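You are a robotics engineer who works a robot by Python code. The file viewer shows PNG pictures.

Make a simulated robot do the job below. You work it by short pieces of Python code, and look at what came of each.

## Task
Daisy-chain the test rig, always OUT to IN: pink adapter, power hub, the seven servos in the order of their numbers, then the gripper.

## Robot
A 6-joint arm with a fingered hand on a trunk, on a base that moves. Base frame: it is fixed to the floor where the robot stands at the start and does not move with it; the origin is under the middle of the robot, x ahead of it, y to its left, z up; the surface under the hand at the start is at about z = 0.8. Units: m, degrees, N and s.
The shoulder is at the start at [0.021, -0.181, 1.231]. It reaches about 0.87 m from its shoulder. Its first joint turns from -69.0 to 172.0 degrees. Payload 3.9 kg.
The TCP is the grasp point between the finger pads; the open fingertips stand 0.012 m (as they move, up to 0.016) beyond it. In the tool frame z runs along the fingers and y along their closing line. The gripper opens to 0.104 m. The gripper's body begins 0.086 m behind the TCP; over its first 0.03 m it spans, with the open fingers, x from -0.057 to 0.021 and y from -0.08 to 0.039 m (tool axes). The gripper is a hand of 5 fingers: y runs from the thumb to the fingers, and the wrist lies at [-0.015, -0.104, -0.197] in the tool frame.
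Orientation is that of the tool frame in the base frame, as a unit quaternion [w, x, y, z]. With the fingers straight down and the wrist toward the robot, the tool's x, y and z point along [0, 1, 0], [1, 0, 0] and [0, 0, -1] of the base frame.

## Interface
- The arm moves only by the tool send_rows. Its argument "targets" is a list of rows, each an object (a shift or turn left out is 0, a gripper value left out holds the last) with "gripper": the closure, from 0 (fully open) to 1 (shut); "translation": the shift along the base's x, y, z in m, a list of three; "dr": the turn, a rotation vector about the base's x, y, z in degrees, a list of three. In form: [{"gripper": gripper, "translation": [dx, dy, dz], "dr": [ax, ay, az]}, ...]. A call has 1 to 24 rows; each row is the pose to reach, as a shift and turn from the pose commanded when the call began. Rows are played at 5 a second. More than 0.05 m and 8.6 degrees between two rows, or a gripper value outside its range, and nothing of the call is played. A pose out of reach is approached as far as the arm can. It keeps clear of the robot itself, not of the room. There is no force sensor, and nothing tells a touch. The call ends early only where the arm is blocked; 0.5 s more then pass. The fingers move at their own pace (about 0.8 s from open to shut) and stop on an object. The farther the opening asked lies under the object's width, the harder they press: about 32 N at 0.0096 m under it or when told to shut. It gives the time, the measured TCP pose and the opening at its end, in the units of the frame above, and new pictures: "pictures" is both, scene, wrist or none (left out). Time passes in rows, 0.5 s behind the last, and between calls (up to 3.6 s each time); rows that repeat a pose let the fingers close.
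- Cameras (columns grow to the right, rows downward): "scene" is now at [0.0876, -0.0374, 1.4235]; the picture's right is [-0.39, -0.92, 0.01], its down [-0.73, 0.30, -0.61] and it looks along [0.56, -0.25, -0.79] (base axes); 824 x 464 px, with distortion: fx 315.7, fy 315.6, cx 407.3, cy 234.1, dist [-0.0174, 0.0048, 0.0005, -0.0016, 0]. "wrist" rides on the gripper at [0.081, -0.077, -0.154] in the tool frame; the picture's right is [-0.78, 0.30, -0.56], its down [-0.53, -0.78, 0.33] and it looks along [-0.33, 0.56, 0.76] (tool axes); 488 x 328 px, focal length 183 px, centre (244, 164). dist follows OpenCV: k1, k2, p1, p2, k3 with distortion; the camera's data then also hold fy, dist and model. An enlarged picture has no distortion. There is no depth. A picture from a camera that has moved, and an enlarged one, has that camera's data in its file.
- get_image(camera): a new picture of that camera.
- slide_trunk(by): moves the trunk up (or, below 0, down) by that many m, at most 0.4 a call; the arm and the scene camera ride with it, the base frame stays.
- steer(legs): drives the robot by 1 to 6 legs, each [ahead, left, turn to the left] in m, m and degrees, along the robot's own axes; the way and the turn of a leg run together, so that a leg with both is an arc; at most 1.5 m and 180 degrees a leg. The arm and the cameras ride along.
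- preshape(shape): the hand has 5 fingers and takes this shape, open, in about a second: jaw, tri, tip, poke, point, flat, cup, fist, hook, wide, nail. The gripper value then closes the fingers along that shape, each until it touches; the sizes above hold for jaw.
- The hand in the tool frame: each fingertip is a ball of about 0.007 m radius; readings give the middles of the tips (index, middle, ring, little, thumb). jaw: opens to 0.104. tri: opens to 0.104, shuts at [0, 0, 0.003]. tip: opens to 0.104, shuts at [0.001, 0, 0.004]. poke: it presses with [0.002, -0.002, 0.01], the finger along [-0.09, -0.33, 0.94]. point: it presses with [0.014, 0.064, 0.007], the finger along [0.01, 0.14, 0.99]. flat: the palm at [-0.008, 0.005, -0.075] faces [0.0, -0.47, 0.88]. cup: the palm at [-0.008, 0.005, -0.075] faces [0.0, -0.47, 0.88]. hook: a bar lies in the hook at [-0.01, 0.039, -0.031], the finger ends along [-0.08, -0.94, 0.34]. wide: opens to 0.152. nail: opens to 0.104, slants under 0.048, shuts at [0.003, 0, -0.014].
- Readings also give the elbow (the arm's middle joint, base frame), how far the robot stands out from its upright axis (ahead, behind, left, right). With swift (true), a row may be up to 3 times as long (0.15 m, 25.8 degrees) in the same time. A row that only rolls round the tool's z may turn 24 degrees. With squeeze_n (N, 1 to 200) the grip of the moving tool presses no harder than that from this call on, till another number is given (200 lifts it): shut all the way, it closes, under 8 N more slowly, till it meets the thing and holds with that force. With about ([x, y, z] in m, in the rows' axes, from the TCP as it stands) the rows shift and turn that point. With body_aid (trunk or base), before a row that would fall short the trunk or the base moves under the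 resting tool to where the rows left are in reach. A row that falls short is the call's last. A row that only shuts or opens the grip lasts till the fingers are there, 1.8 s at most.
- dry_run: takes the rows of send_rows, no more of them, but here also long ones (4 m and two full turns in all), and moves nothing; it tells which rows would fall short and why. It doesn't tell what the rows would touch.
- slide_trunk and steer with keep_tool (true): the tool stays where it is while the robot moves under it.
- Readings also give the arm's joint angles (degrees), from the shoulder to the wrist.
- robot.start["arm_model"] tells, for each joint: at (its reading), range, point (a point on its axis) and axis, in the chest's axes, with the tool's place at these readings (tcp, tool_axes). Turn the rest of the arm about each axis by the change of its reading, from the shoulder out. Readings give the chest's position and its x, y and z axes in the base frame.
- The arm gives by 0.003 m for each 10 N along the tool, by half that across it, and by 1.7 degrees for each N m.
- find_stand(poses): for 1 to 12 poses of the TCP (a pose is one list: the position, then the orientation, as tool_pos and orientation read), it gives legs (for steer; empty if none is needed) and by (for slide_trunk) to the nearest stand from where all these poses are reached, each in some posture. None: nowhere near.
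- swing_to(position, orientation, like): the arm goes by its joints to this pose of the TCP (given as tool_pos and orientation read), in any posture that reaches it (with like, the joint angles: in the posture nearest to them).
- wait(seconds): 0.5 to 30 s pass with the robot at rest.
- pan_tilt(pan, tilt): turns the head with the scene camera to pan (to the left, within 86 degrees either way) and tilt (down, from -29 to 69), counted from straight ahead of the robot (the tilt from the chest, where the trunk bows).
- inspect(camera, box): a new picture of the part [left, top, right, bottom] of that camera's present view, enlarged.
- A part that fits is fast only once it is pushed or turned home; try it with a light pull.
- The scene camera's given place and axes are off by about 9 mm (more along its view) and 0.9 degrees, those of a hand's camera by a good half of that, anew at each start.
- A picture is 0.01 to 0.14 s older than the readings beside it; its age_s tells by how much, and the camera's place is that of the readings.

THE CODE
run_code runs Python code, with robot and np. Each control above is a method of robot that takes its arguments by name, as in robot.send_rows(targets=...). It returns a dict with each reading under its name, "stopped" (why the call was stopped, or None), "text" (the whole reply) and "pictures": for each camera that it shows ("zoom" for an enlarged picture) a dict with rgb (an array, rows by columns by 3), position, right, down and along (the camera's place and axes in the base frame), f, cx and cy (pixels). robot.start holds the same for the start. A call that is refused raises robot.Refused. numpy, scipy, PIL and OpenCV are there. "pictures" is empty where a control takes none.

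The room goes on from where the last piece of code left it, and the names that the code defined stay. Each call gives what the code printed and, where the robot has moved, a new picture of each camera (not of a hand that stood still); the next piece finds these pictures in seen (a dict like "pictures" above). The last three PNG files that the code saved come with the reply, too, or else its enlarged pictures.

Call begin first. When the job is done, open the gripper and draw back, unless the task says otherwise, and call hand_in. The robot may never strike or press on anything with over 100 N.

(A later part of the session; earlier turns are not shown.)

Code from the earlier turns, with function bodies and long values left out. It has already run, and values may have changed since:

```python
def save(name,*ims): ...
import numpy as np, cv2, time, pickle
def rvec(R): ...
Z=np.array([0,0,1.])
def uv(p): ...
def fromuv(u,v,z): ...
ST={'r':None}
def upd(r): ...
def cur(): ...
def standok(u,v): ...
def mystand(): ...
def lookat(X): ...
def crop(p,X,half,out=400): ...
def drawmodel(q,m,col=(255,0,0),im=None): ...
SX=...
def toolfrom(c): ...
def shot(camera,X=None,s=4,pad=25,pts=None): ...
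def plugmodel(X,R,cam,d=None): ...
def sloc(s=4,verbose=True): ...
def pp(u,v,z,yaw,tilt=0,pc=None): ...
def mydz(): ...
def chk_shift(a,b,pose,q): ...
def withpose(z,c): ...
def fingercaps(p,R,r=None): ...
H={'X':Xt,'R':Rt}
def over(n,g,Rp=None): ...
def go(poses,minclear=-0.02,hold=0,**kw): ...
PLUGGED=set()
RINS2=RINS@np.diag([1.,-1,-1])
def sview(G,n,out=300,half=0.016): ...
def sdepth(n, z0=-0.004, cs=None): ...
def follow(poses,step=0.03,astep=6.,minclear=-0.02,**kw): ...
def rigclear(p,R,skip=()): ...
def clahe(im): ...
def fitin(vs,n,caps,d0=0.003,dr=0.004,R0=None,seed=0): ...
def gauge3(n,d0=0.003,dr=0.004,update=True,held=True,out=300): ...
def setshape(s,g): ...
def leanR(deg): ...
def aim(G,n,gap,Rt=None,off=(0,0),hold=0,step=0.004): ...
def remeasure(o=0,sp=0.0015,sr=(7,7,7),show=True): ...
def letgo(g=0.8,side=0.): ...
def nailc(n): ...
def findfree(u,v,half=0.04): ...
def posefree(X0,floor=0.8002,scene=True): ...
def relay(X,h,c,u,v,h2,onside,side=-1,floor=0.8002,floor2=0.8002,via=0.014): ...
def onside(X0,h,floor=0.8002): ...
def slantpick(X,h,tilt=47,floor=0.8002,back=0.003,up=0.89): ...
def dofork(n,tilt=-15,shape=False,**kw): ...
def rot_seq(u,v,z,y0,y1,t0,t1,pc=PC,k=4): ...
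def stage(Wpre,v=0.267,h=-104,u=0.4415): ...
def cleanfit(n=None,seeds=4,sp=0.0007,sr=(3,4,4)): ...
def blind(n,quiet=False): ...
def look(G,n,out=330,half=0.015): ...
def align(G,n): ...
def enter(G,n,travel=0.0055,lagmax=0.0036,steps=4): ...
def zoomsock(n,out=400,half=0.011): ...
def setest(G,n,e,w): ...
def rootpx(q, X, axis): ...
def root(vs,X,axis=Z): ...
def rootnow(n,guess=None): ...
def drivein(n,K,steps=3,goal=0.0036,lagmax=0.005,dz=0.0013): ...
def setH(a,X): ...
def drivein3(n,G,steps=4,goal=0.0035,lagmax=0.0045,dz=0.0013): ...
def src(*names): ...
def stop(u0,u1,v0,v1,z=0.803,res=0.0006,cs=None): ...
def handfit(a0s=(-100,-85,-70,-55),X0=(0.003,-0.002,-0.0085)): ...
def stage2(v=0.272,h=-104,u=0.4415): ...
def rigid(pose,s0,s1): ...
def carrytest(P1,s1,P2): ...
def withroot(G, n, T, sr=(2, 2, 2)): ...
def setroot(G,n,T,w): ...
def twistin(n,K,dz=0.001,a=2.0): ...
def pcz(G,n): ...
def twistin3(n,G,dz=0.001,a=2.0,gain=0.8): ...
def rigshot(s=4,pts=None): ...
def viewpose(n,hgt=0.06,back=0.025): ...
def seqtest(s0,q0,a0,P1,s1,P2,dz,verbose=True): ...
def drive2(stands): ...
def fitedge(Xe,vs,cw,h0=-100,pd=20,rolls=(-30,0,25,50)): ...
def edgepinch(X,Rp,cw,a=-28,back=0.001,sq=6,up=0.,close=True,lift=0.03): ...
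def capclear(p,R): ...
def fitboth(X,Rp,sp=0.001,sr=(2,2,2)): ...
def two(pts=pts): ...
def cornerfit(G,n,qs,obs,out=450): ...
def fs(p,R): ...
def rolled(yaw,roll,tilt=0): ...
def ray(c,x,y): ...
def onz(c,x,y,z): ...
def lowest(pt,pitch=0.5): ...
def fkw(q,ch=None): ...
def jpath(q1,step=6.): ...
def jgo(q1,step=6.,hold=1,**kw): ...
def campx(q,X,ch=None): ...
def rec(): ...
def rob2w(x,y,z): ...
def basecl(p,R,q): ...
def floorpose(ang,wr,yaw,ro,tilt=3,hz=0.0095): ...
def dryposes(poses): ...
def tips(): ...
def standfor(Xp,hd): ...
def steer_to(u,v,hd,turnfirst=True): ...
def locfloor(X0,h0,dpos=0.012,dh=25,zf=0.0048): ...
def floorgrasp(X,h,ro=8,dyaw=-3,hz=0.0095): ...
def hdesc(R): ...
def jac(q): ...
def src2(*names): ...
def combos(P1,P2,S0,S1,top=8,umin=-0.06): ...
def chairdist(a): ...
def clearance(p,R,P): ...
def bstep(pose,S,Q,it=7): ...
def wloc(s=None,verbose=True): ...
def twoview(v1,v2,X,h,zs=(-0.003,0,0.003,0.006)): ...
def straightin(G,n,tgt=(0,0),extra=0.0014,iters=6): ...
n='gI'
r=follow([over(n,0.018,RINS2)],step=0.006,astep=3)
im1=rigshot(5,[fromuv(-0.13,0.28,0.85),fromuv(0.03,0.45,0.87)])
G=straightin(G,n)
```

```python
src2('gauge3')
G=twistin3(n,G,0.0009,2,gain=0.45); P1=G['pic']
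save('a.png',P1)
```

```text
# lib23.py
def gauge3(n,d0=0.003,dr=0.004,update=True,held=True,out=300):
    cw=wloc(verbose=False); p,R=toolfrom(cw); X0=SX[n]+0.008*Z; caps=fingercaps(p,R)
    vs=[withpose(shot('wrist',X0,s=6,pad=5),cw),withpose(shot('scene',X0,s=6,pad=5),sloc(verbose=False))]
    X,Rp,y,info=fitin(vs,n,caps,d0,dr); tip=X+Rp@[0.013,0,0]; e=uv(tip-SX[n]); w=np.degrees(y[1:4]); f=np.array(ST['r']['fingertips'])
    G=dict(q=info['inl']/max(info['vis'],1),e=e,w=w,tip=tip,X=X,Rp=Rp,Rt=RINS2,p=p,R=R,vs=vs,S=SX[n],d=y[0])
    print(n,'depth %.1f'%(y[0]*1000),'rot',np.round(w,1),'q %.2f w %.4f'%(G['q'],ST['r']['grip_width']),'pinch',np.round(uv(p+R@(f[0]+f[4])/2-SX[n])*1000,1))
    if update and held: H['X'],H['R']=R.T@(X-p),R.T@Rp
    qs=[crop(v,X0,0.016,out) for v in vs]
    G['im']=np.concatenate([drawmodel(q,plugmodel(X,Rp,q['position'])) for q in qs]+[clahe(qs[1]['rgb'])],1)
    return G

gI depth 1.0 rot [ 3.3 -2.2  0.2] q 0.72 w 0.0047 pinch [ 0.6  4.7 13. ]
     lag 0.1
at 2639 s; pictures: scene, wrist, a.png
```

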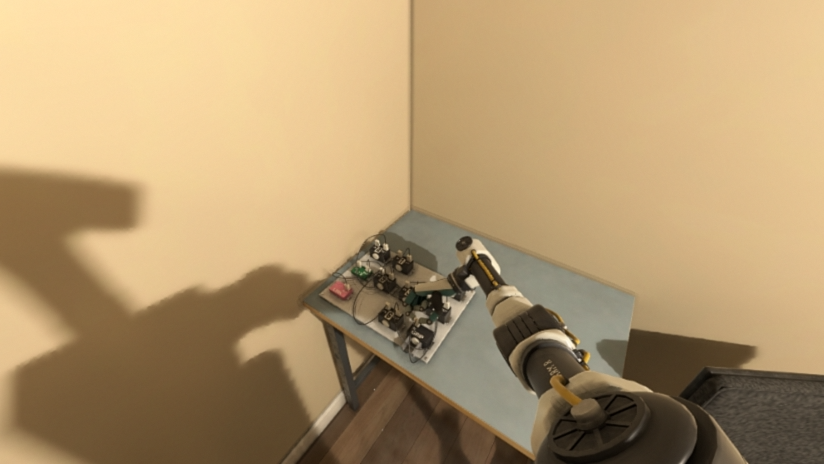

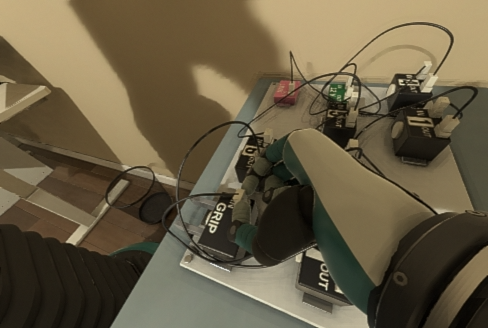

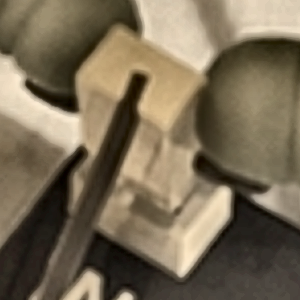

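```python
print(ST['r']['fingertips'],ST['r']['grip_width'])
r=upd(robot.wait(seconds=0.5)); print(r['fingertips'],r['grip_width'])
G=gauge3(n,d0=0.0012,dr=0.002,update=False,out=450)
f=np.array(r['fingertips']); 
for k in (0,4): print(np.round(G['Rp'].T@(G['p']+G['R']@f[k]-G['X'])*1000,1))
save('a.png',G['im'])
```

```text
[[0.004, 0.0085, -0.0123], [-0.0088, -0.0033, -0.0571], [-0.0247, -0.0056, -0.0631], [-0.0371, -0.0076, -0.069], [0.003, -0.0136, -0.0139]] 0.0047
[[0.004, 0.0085, -0.0123], [-0.0088, -0.0033, -0.0571], [-0.0247, -0.0056, -0.0631], [-0.0371, -0.0076, -0.069], [0.003, -0.0136, -0.0139]] 0.0047
gI depth 1.0 rot [ 3.4 -2.5  0.3] q 0.77 w 0.0047 pinch [ 0.6  4.6 13. ]
[-1.1  9.9  4. ]
[ -0.1 -12.1   7. ]
at 2639 s; pictures: scene, wrist, a.png
```

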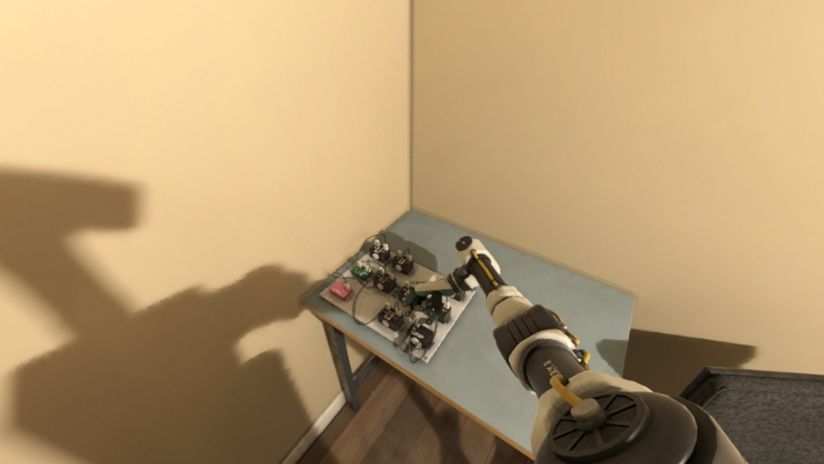

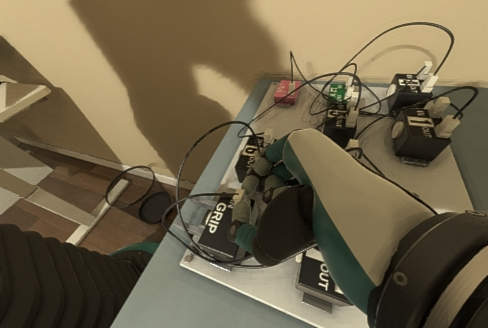

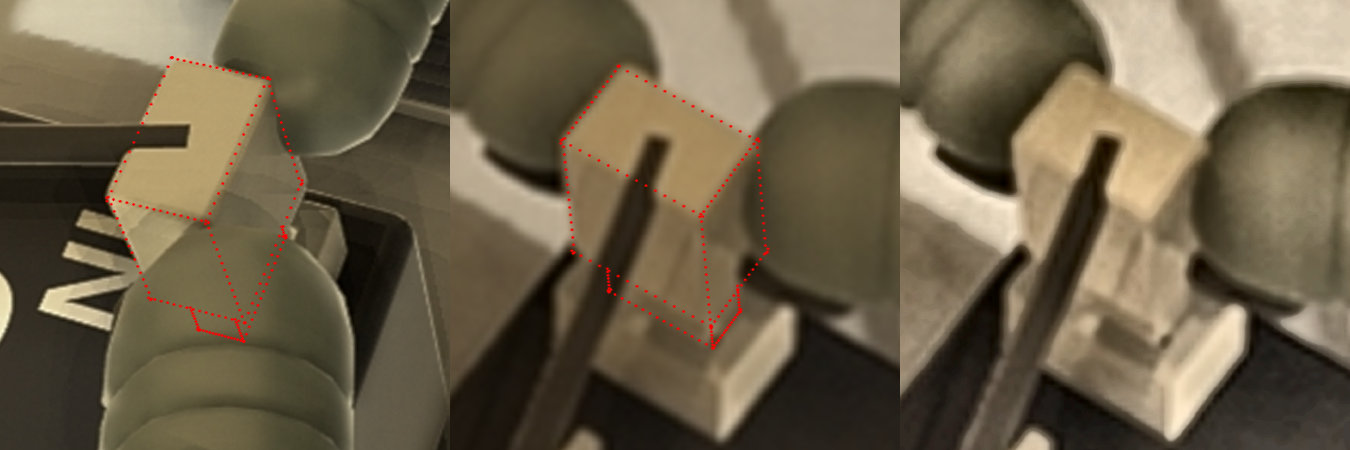

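```python
G=twistin3(n,G,0.0009,1.5,gain=0.45); P1=G['pic']
G=twistin3(n,G,0.0009,1.5,gain=0.45) if ST['r']['grip_width']>0.003 else G; P2=G['pic']
save('a.png',P1,P2); save('b.png',G['im'])
```

```text
gI depth 1.0 rot [ 3.5 -2.1 -1.2] q 0.76 w 0.0047 pinch [ 0.8  4.3 13.2]
     lag 1.2
gI depth 1.5 rot [ 0.8 -2.2  0.2] q 0.74 w 0.0048 pinch [ 0.9  4.6 12.5]
     lag 1.4
at 2641 s; pictures: scene, wrist, a.png, b.png
```

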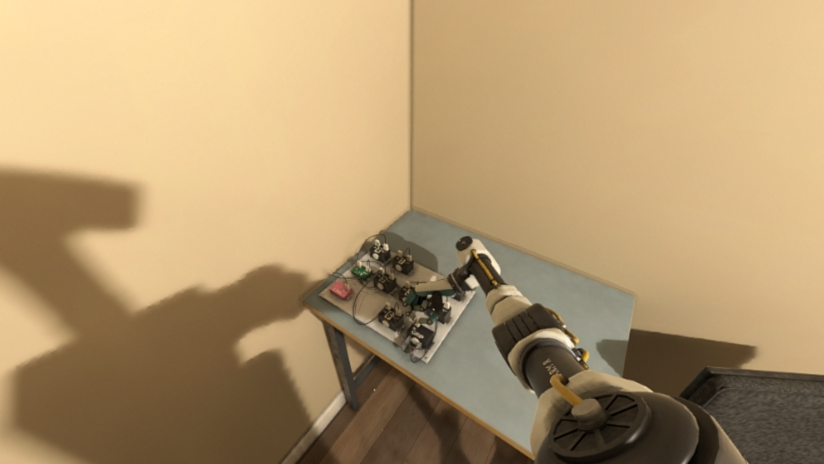

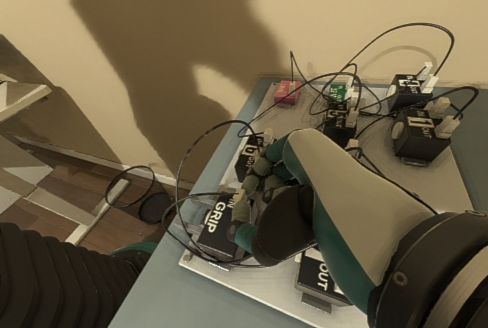

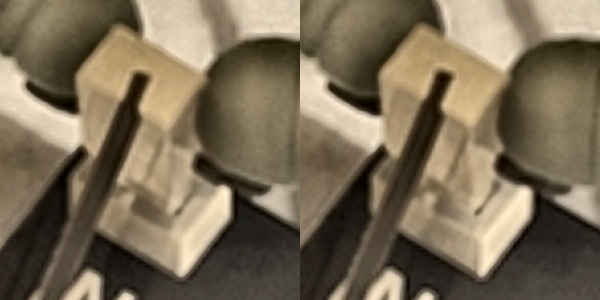

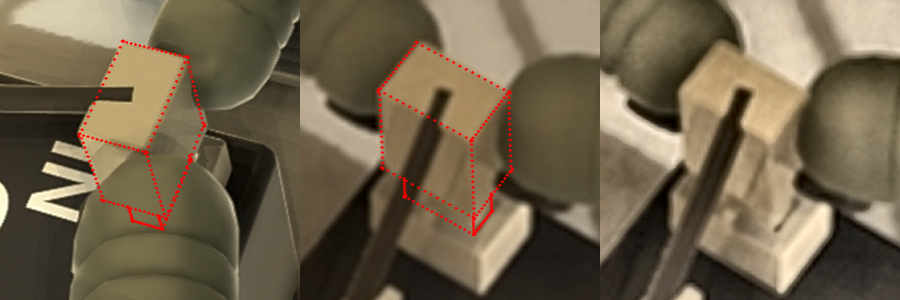

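```python
Ps=[]
for k in range(3):
    G=twistin3(n,G,0.0009,2,gain=0.45); Ps.append(G['pic'])
    if ST['r']['grip_width']<0.003 or H['lag']>0.004 or G['d']>0.0034 or abs(G['w']).max()>7: break
save('a.png',*Ps); save('b.png',G['im'])
```

```text
gI depth 2.0 rot [ 0.  -2.  -1.3] q 0.75 w 0.0053 pinch [ 1.5  5.6 11.5]
     lag 1.3
gI depth 2.3 rot [-1.5 -2.4 -0.8] q 0.77 w 0.0052 pinch [ 1.3  5.9 10.7]
     lag 1.4
gI depth 2.6 rot [-2.1 -2.1 -0.5] q 0.77 w 0.0054 pinch [ 1.5  6.  10.1]
     lag 1.7
at 2645 s; pictures: scene, wrist, a.png, b.png
```

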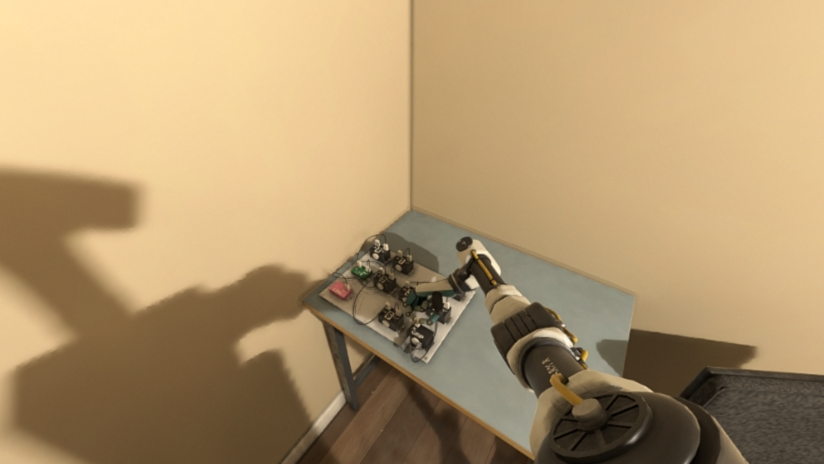

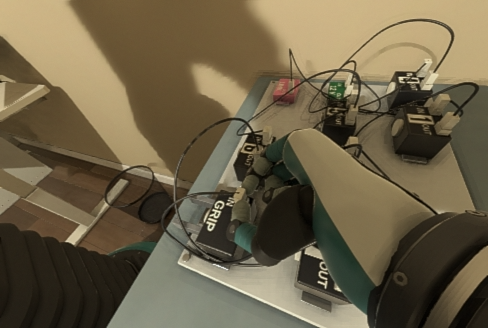

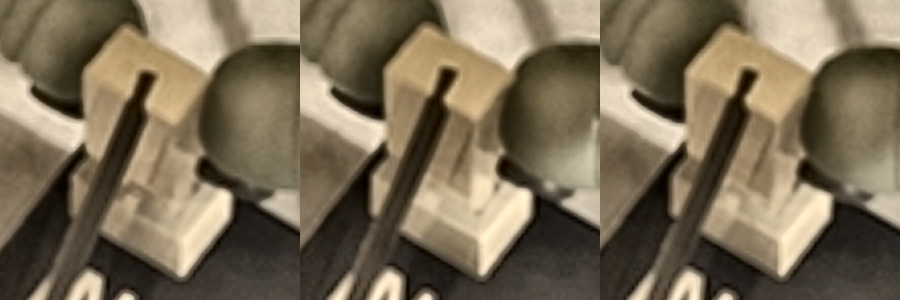

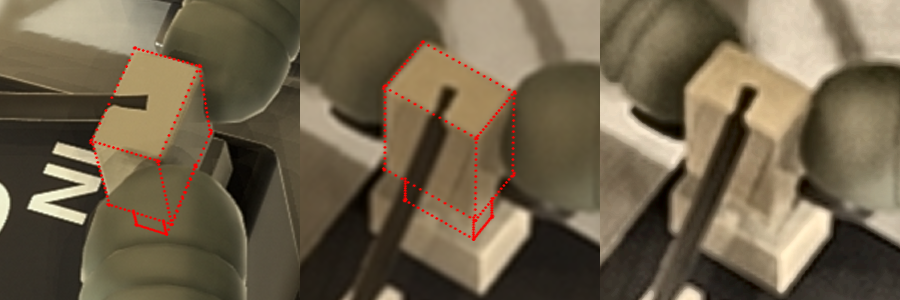

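```python
Ps=[]
for k in range(3):
    G=twistin3(n,G,0.0009,2,gain=0.45); Ps.append(G['pic'])
    if ST['r']['grip_width']<0.003 or H['lag']>0.004 or G['d']>0.0034 or abs(G['w']).max()>7: break
save('a.png',*Ps); save('b.png',G['im']); print(rigclear(G['p'],G['R']))
src2('letgo'); src2('dofork')
```

```text
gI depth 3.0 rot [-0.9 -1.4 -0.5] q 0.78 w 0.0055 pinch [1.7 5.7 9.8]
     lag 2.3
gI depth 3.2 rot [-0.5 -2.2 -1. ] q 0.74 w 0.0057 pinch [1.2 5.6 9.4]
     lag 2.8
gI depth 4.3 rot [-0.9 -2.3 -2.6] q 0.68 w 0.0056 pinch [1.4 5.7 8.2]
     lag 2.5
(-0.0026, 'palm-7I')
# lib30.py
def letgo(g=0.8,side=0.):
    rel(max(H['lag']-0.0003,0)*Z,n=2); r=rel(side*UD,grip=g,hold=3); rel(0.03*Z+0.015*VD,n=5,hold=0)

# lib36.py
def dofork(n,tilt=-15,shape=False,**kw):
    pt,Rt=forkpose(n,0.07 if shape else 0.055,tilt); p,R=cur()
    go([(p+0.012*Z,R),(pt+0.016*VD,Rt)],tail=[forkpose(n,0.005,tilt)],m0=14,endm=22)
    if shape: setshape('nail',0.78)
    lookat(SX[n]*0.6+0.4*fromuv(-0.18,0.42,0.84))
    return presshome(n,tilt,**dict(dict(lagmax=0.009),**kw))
at 2648 s; pictures: scene, wrist, a.png, b.png
```

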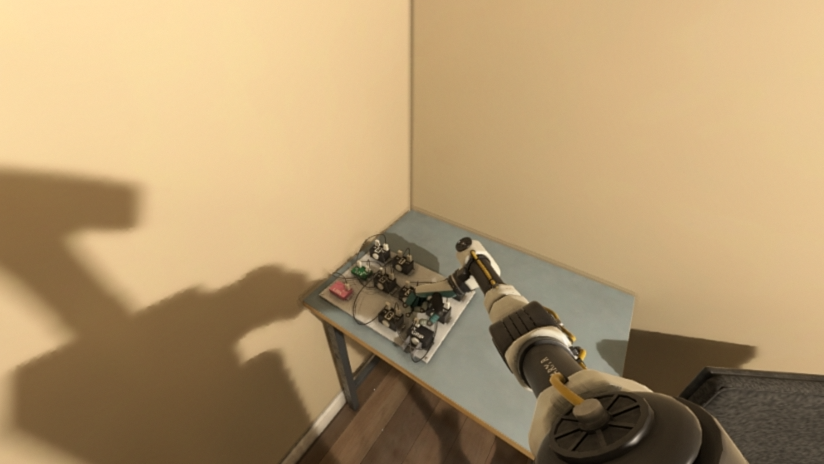

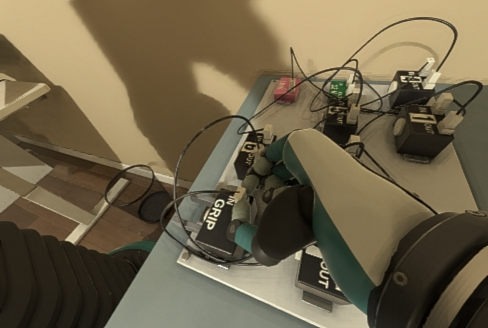

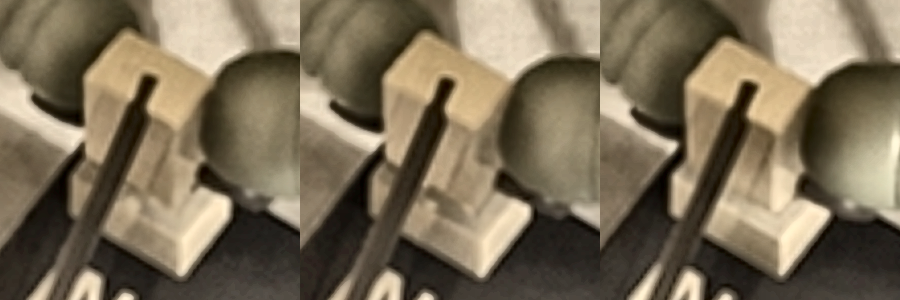

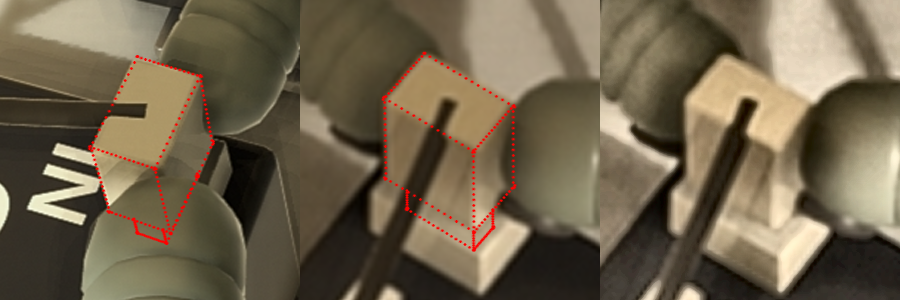

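```python
letgo(0.8)
G=gauge3(n,d0=0.004,dr=0.002,held=False)
PLUGGED.add(n) if isinstance(PLUGGED,set) else PLUGGED.append(n)
im1=rigshot(5,[fromuv(-0.13,0.28,0.85),fromuv(0.03,0.45,0.87)])
save('a.png',G['im']); save('b.png',im1['rgb'] if isinstance(im1,dict) else im1)
src2('presshome'); src2('forkpose')
```

```text
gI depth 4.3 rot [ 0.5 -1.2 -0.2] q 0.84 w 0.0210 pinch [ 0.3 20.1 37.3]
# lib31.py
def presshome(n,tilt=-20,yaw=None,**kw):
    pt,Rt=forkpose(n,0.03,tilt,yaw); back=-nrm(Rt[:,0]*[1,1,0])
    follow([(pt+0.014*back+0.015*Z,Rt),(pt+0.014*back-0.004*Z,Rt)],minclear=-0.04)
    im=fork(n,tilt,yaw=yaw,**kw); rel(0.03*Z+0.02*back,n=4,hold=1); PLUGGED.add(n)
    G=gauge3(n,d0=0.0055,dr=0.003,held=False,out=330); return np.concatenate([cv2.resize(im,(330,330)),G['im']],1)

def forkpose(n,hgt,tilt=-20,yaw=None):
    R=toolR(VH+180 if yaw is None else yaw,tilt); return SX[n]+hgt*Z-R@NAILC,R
at 2652 s; pictures: scene, wrist, a.png, b.png
```

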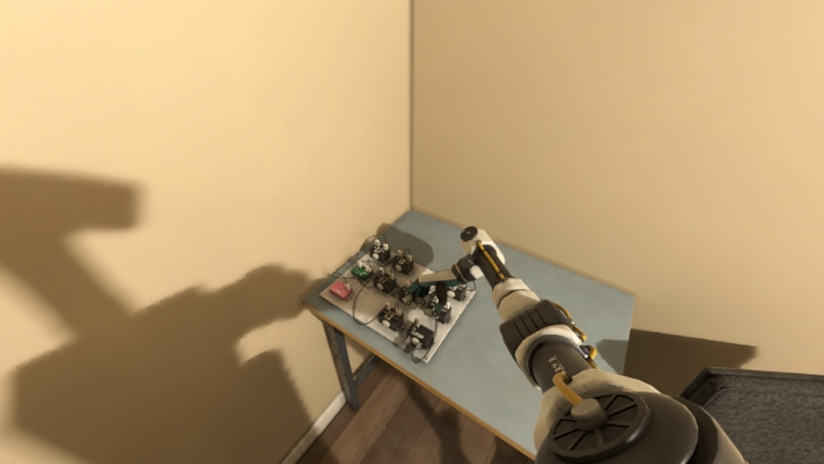

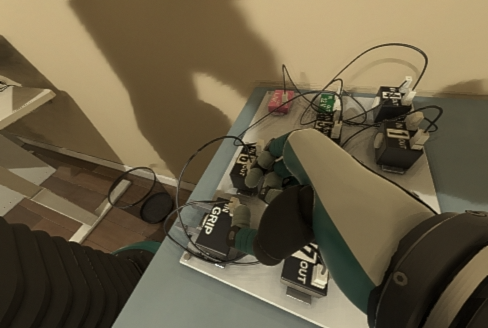

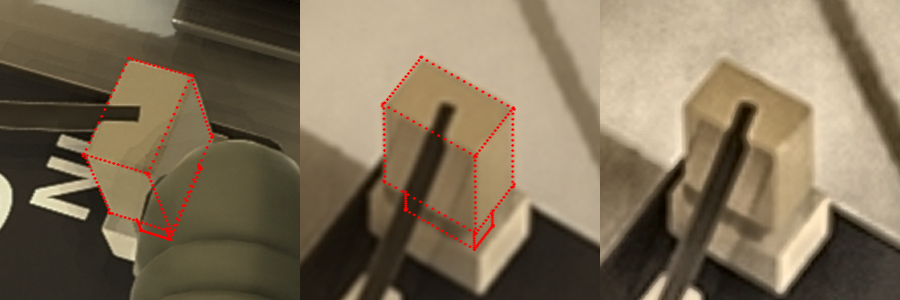

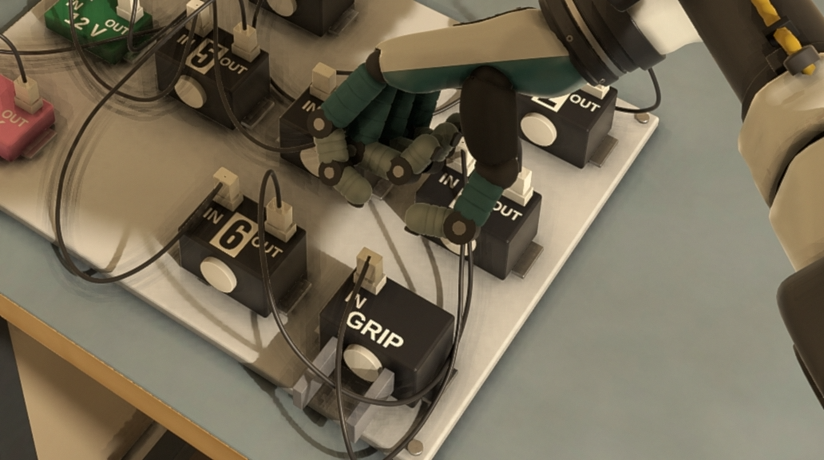

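```python
im=dofork(n,start=0.018)
save('a.png',im)
```

```text
route [('move', 0, 6, 41)] end q [7, 35, 0, 86, 63, -65, -22] (0.023, 'thumb-gI')
fork [ 0.5 -0.6 18.9] 0.0032
    [-0.7  0.3 17.2] lag 0.3 0.0032
    [ 0.4  1.3 16.2] lag 1.2 0.0033
    [ 0.   0.8 15.9] lag 2.9 0.0039
    [ 0.2  1.7 14.5] lag 3.5 0.0039
    [-0.1  1.3 14.2] lag 5.3 0.0039
    [-0.8  0.  14. ] lag 7.0 0.0045
    [ 0.8  0.7 13.8] lag 8.8 0.0061
gI depth 6.3 rot [-2.9 -0.   1.6] q 0.79 w 0.0236 pinch [ 0.2 23.  51.7]
at 2668 s; pictures: scene, wrist, a.png
```

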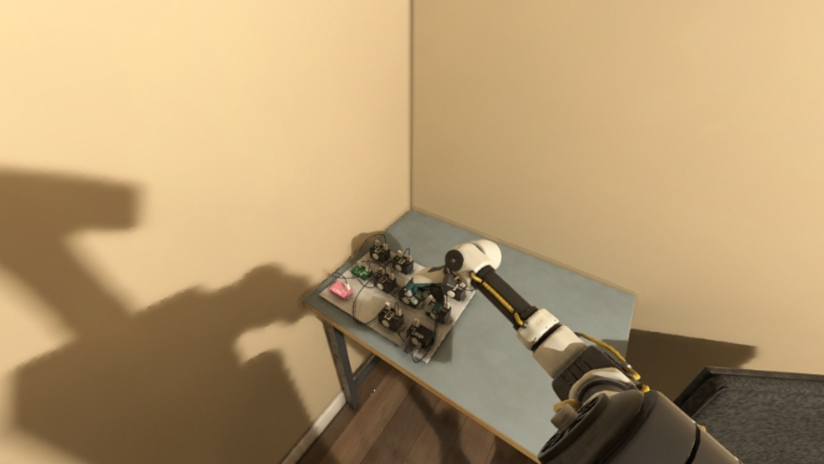

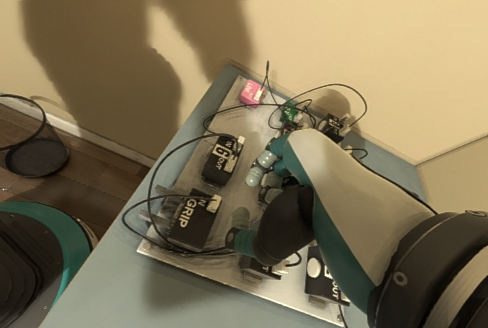

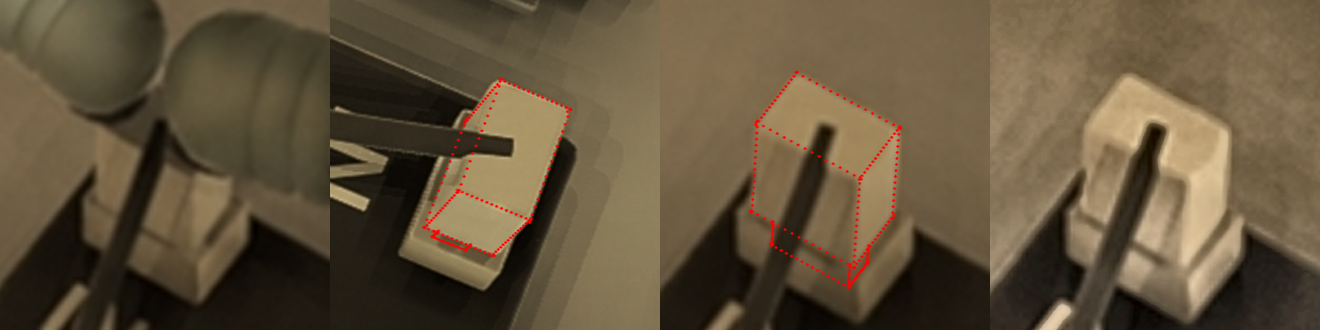

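```python
p,R=cur()
go([(p+0.06*Z,R),pp(0.16,0.36,1.0,165,0)],m0=12)
lookat(fromuv(-0.18,0.42,0.84))
print(mystand(),mydz())
for nm in ['seated','sdepth','rootnow','rigshot']: src2(nm)
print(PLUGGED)
im1=rigshot(4)
```

```text
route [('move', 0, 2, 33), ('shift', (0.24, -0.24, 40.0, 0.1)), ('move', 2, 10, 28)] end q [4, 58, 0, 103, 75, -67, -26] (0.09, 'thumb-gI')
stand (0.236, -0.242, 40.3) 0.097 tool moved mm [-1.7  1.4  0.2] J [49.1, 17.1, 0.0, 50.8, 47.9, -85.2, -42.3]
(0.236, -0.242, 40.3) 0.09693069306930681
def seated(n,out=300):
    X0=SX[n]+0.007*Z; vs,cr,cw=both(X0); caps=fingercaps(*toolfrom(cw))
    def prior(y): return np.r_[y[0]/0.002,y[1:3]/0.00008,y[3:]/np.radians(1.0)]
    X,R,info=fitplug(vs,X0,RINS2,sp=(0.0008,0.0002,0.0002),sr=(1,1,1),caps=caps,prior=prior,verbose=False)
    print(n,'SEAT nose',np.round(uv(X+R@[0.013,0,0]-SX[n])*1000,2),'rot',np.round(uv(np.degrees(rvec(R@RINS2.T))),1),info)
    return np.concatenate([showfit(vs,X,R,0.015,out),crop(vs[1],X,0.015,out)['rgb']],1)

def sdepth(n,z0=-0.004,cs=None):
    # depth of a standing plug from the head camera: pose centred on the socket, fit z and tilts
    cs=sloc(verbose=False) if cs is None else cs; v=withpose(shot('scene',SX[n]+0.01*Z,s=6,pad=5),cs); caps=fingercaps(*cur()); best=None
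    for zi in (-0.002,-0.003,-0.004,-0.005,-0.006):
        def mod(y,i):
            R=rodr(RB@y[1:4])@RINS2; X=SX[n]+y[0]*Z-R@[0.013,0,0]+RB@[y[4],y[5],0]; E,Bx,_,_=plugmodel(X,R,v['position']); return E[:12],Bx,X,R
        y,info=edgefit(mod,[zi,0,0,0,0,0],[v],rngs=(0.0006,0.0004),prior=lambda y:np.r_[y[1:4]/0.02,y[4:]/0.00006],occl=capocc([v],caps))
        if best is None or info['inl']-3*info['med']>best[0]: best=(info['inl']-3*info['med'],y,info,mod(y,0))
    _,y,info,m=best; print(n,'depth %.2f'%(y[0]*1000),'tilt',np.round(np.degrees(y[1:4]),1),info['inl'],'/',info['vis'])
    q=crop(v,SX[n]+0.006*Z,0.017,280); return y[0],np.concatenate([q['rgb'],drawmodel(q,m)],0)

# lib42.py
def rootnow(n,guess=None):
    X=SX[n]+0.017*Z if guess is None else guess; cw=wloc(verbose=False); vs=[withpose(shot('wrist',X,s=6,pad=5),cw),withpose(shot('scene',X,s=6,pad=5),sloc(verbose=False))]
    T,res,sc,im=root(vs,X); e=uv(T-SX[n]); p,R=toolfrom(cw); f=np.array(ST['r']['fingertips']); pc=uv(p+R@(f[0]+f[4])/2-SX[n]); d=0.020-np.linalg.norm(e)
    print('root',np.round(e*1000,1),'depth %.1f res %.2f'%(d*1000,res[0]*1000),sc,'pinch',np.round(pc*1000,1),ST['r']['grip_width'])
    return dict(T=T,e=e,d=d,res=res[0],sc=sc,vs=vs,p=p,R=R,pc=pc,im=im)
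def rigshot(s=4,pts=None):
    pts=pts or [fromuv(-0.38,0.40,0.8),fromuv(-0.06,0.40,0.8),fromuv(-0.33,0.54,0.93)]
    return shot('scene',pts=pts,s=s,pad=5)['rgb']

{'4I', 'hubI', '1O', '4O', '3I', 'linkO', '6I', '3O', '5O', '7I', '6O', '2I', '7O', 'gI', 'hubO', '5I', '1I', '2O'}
at 2675 s; pictures: scene, wrist, 11374_zoom.png
```

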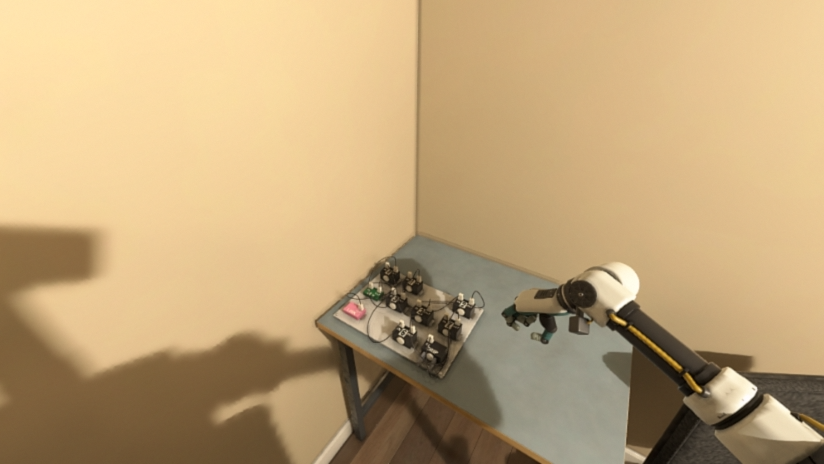

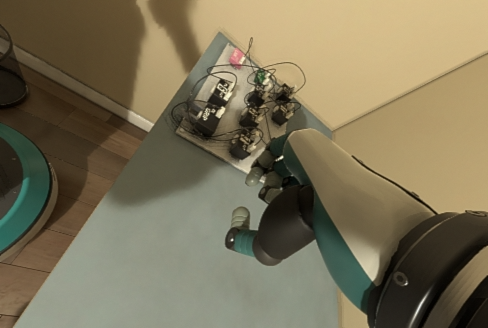

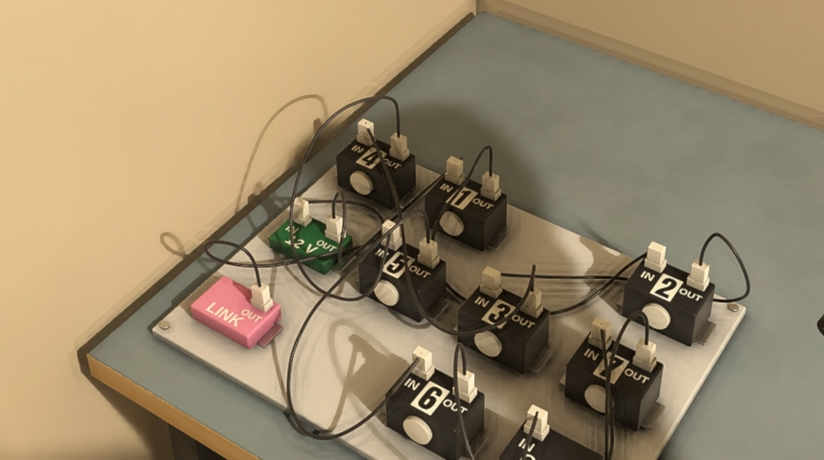

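```python
CH=['linkO','hubI','hubO','1I','1O','2I','2O','3I','3O','4I','4O','5I','5O','6I','6O','7I','7O','gI']
cs=sloc(verbose=False); ims=[]; D1={}
for m in CH:
    d,im=sdepth(m,cs=cs); D1[m]=d; im=im.copy(); cv2.putText(im,m,(5,25),0,0.8,(255,255,0),2); ims.append(im)
save('a.png',*ims[:6]); save('b.png',*ims[6:12]); save('c.png',*ims[12:])
```

```text
linkO depth -6.32 tilt [-1.7 -1.  -2.9] 52 / 63
hubI depth -5.47 tilt [ 1.1  0.4 -0.1] 46 / 63
hubO depth -6.30 tilt [-0.7 -2.2 -2.2] 48 / 63
1I depth -5.39 tilt [2.2 0.6 0.1] 61 / 63
1O depth -5.65 tilt [ 0.7 -1.   0.1] 56 / 63
2I depth -5.41 tilt [ 2.8  0.3 -3.9] 50 / 63
2O depth -6.35 tilt [-8.8 -1.9 -4.9] 40 / 63
3I depth -5.89 tilt [0.1 0.7 0.6] 51 / 63
3O depth -5.66 tilt [ 0.3 -0.5  0.1] 54 / 63
4I depth -4.84 tilt [4.2 3.3 0.2] 53 / 63
4O depth -6.10 tilt [-0.1 -1.2  0.5] 57 / 63
5I depth -5.79 tilt [ 1.5  1.  -3.1] 51 / 63
5O depth -6.27 tilt [-1.1 -0.2 -0.7] 56 / 63
6I depth -6.02 tilt [ 0.6 -0.2 -5.1] 45 / 63
6O depth -5.71 tilt [-0.9 -1.7 -2.3] 46 / 63
7I depth -5.46 tilt [2.3 0.1 0.3] 54 / 63
7O depth -5.10 tilt [ 3.2  0.2 -3.1] 49 / 63
gI depth -5.86 tilt [-0.1  0.4 -2.3] 49 / 63
at 2675 s; pictures: a.png, b.png, c.png
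```

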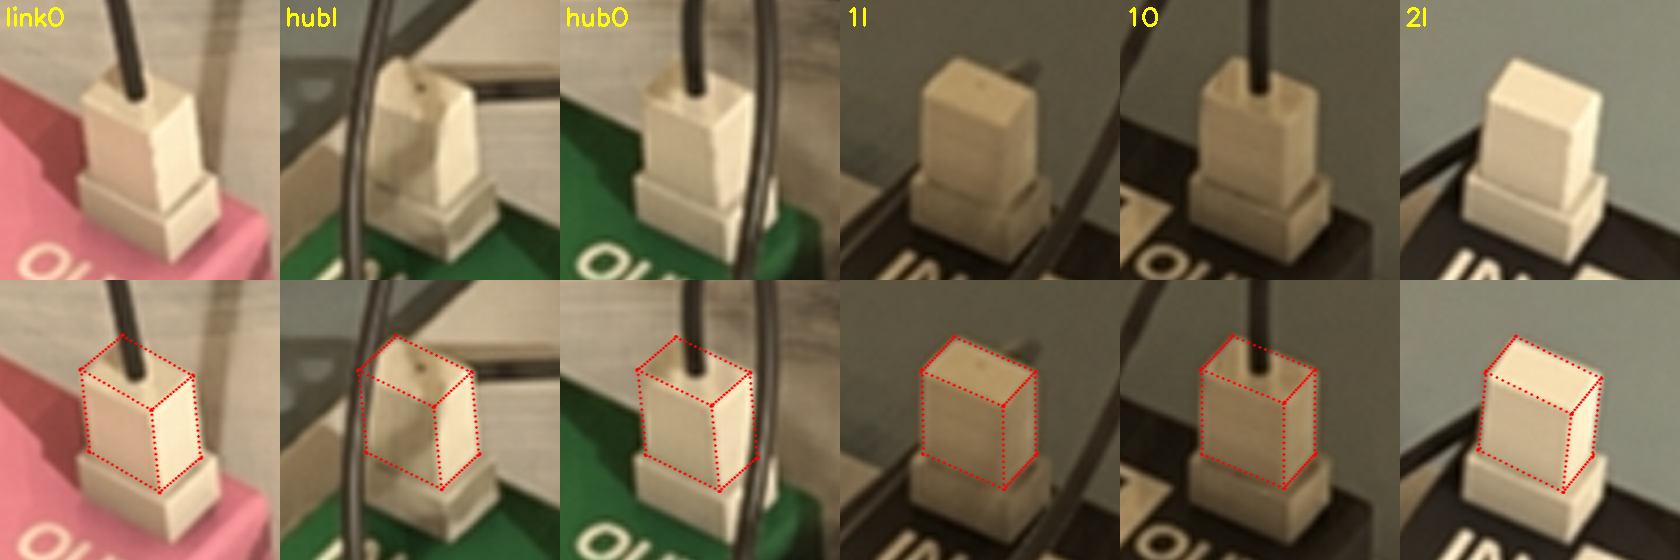

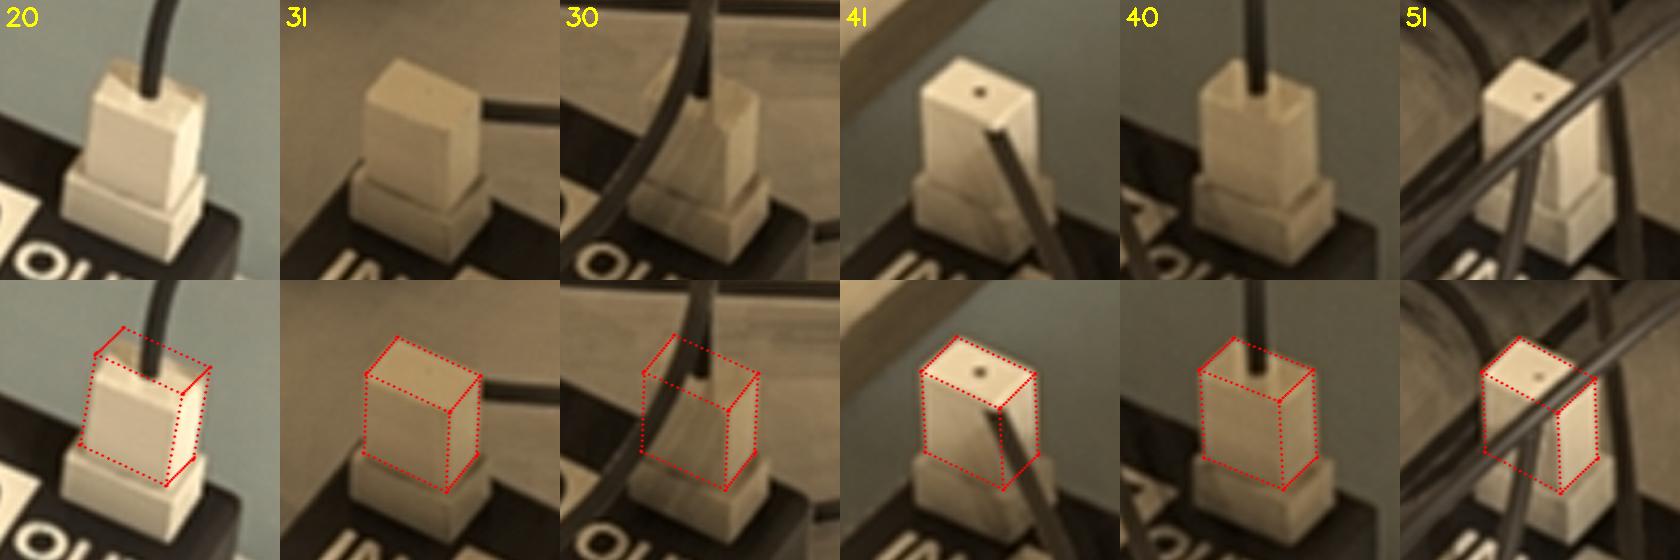

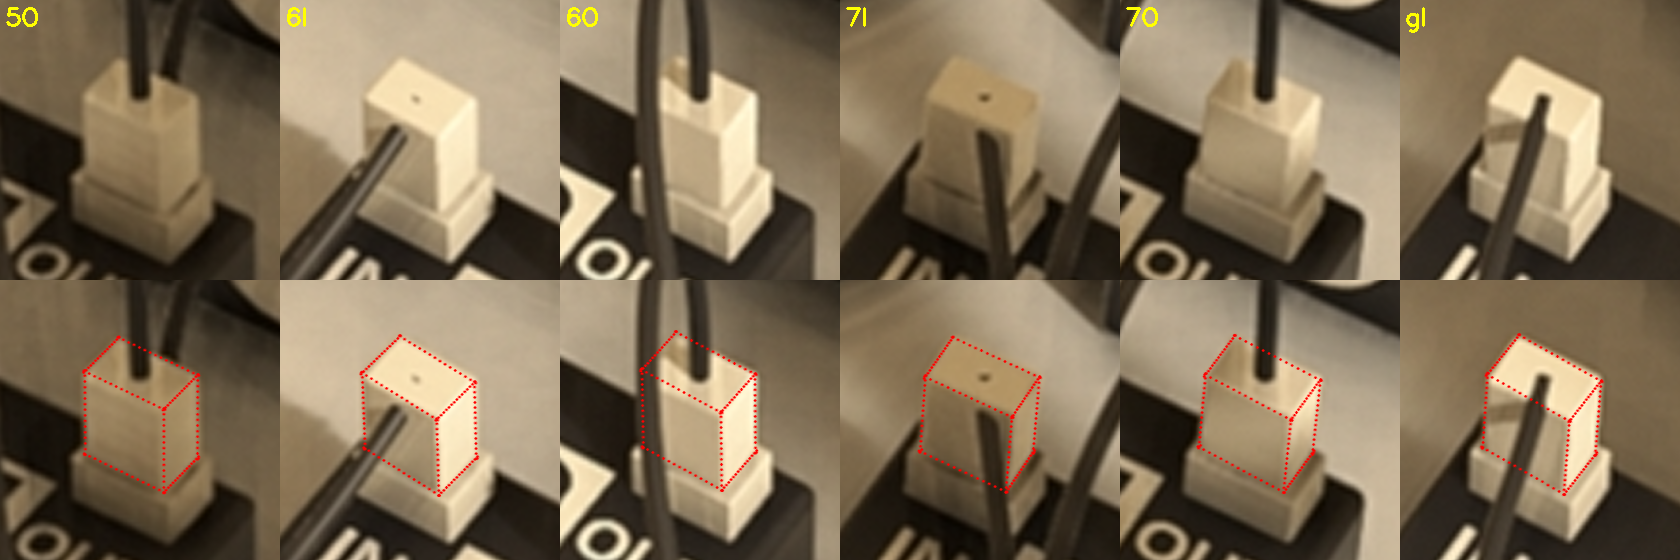

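```python
lookat(fromuv(-0.18,0.42,0.84)); cs=sloc(verbose=False)
V1={m:withpose(shot('scene',SX[m]+0.01*Z,s=6,pad=5),cs) for m in CH}
pose=cur(); a=list(mystand())+[mydz()]; q0=np.array(ST['r']['joint angles'],float)
for b in [(0.05,-0.1,60,-0.05),(0.0,-0.06,50,-0.05),(0.0,-0.06,40,-0.1),(0.0,-0.06,60,-0.1),(0.0,-0.06,30,-0.1),(0.0,-0.06,45,0.0),(0.05,-0.06,45,-0.1)]:
    mid=list(b[:3])+[a[3]]; m1,q,c1=chk_shift(a,mid,pose,q0); m2,q,c2=chk_shift(mid,list(b),pose,q); print(b,standok(*b[:2]),round(m1),round(m2),c1,c2,np.round(q))
```

```text
(0.05, -0.1, 60, -0.05) False -1 -1 (9, '') (9, '') [-66.  50.   0. 143. -33. -49.  57.]
(0.0, -0.06, 50, -0.05) False -1 -1 (9, '') (9, '') [-66.  62.   0. 126. -15. -13.  46.]
(0.0, -0.06, 40, -0.1) False -1 -1 (0.215, 'thumb-table') (9, '') [ -53.  109.    0.   93.  164.  -21. -116.]
(0.0, -0.06, 60, -0.1) False -1 -1 (9, '') (9, '') [ -61.  101.    0.   84.  164.  -20. -135.]
(0.0, -0.06, 30, -0.1) False -1 -1 (0.215, 'thumb-table') (9, '') [-40. 105.   0. 112. 135. -19. -61.]
(0.0, -0.06, 45, 0.0) False -1 -1 (9, '') (9, '') [ -56.  104.    0.   91.  164.  -19. -121.]
(0.05, -0.06, 45, -0.1) True -1 -1 (0.215, 'thumb-table') (9, '') [-45. 100.   0. 102. 137. -18. -91.]
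at 2676 s; pictures: scene, wrist, 11448_zoom.png, 11450_zoom.png, 11452_zoom.png
```

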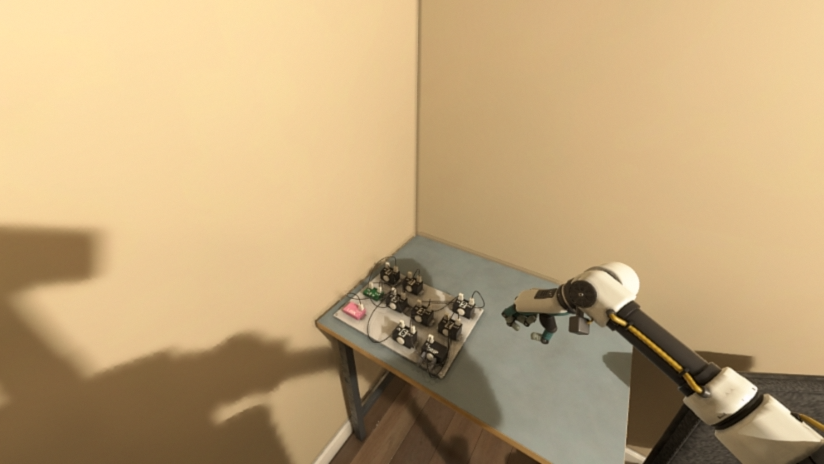

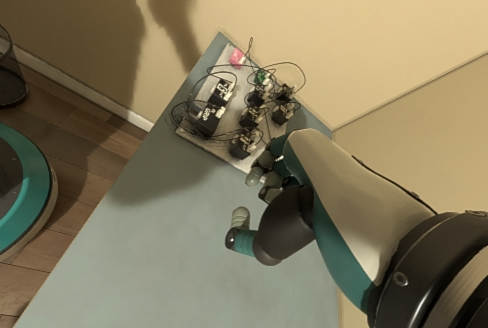

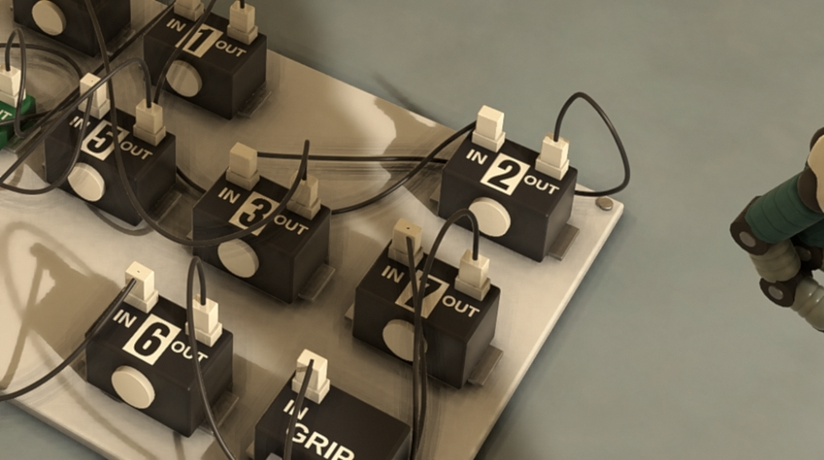

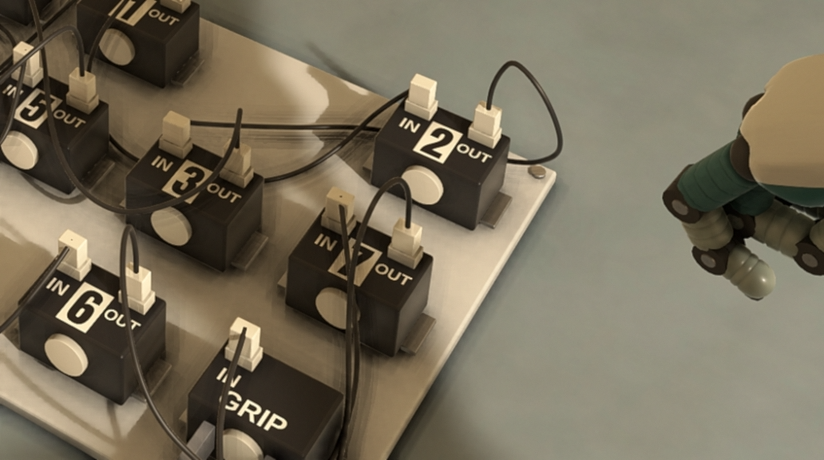

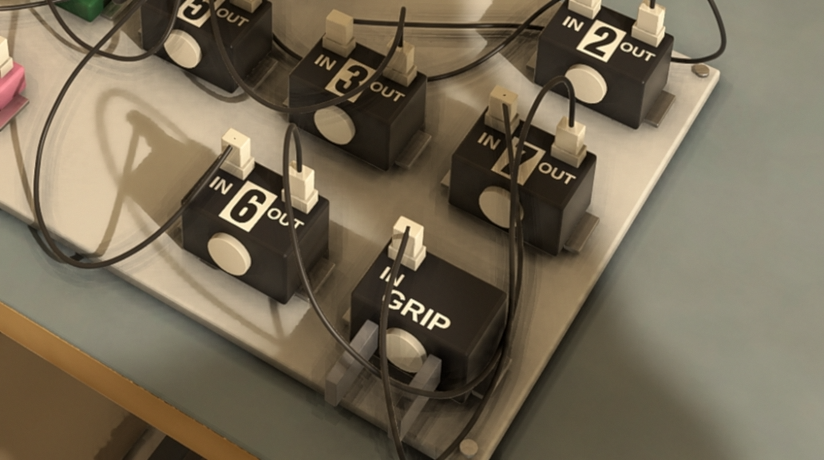

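```python
out=[]
for b in [(u,v,h,dz) for u in (0.236,0.16,0.1) for v in (-0.24,-0.16) for h in (10,25,40) for dz in (-0.15,-0.08,0.0)]:
    if not standok(*b[:2]): continue
    mid=list(b[:3])+[a[3]]; m1,q,c1=chk_shift(a,mid,pose,q0)
    if m1<5: continue
    m2,q,c2=chk_shift(mid,list(b),pose,q)
    if m2>5: print(b,round(m1),round(m2),min(c1,c2),np.round(q))
print(ST['r']['trunk travel left (down, up)'], uv(cs['position']))
```

```text
(0.236, -0.24, 10, 0.0) 18 6 (0.208, 'fore-chair') [  51.    2.    0.   82.   38. -109.  -47.]
(0.236, -0.24, 25, 0.0) 22 12 (0.177, 'fore-table') [  38.   28.    0.   99.   58. -103.  -31.]
(0.236, -0.24, 40, 0.0) 41 34 (0.203, 'fore-chair') [ -7.  93.   0. 110. 103. -45. -21.]
(0.236, -0.16, 25, 0.0) 20 11 (0.133, 'fore-table') [  27.   30.    0.  119.   60. -104.  -19.]
(0.16, -0.16, 25, -0.15) 29 17 (0.136, 'fore-chair') [ 40.  77.   0. 126. 104. -84.  -7.]
(0.16, -0.16, 25, -0.08) 29 18 (0.161, 'fore-chair') [ 23.  75.   0. 126.  96. -75. -11.]
(0.16, -0.16, 25, 0.0) 29 21 (0.177, 'fore-chair') [ 12.  61.   0. 123.  82. -78. -17.]
[-0.432, 0.026] [ 0.1955 -0.1608  1.5524]
at 2676 s; pictures: none, as the robot has not moved
```

```python
cw=wloc(verbose=False); print(cw['loc'] and (cw['loc']['n'],cw['loc']['med']), np.round(uv(cw['position']),3))
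caps=fingercaps(*toolfrom(cw)); ims=[]
for m in CH:
    vw=withpose(shot('wrist',SX[m]+0.008*Z,s=6,pad=5),cw); vs=[vw,V1[m]]
    X,Rp,y,info=fitin(vs,m,caps,0.005,0.002)
    print(m,'depth %.1f'%(y[0]*1000),np.round(np.degrees(y[1:4]),1),info['inl'],info['vis'])
    q=crop(vw,SX[m]+0.006*Z,0.02,200); im=np.concatenate([q['rgb'],drawmodel(q,plugmodel(X,Rp,q['position']))],0).copy(); cv2.putText(im,m,(5,20),0,0.6,(255,255,0),2); ims.append(im)
save('a.png',*ims[:9]); save('b.png',*ims[9:])
```

```text
(22, 0.13) [0.227 0.277 1.139]
linkO depth 5.8 [ 2.5 -1.5 -0.1] 82 126
hubI depth 5.6 [ 2.4 -0.6  3.1] 88 126
hubO depth 5.7 [-0.1 -1.7 -1.3] 98 126
1I depth 5.7 [1.  0.7 0.9] 121 126
1O depth 5.5 [ 0.6 -1.   1.1] 106 126
2I depth 5.4 [ 3.5  0.6 -3.7] 47 105
2O depth 7.6 [-3.3 -0.3 -4.8] 39 98
3I depth 5.7 [-0.   0.5  1.6] 92 126
3O depth 5.5 [-0.6 -0.2  0.1] 102 126
4I depth 5.8 [ 2.1  2.7 -0.3] 88 113
4O depth 5.7 [ 1.7 -1.3  2.4] 114 126
5I depth 5.8 [ 2.   0.9 -2.8] 97 126
5O depth 5.6 [-0.6  0.   0.7] 109 126
6I depth 5.8 [ 1.8 -1.4 -5.4] 80 127
6O depth 5.6 [ 0.4 -1.9  1.1] 76 126
7I depth 5.6 [0.8 0.4 1.2] 102 126
7O depth 5.6 [ 2.1 -2.  -1.1] 91 126
gI depth 5.5 [ 0.1 -0.4  0.3] 89 126
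at 2676 s; pictures: a.png, b.png
```

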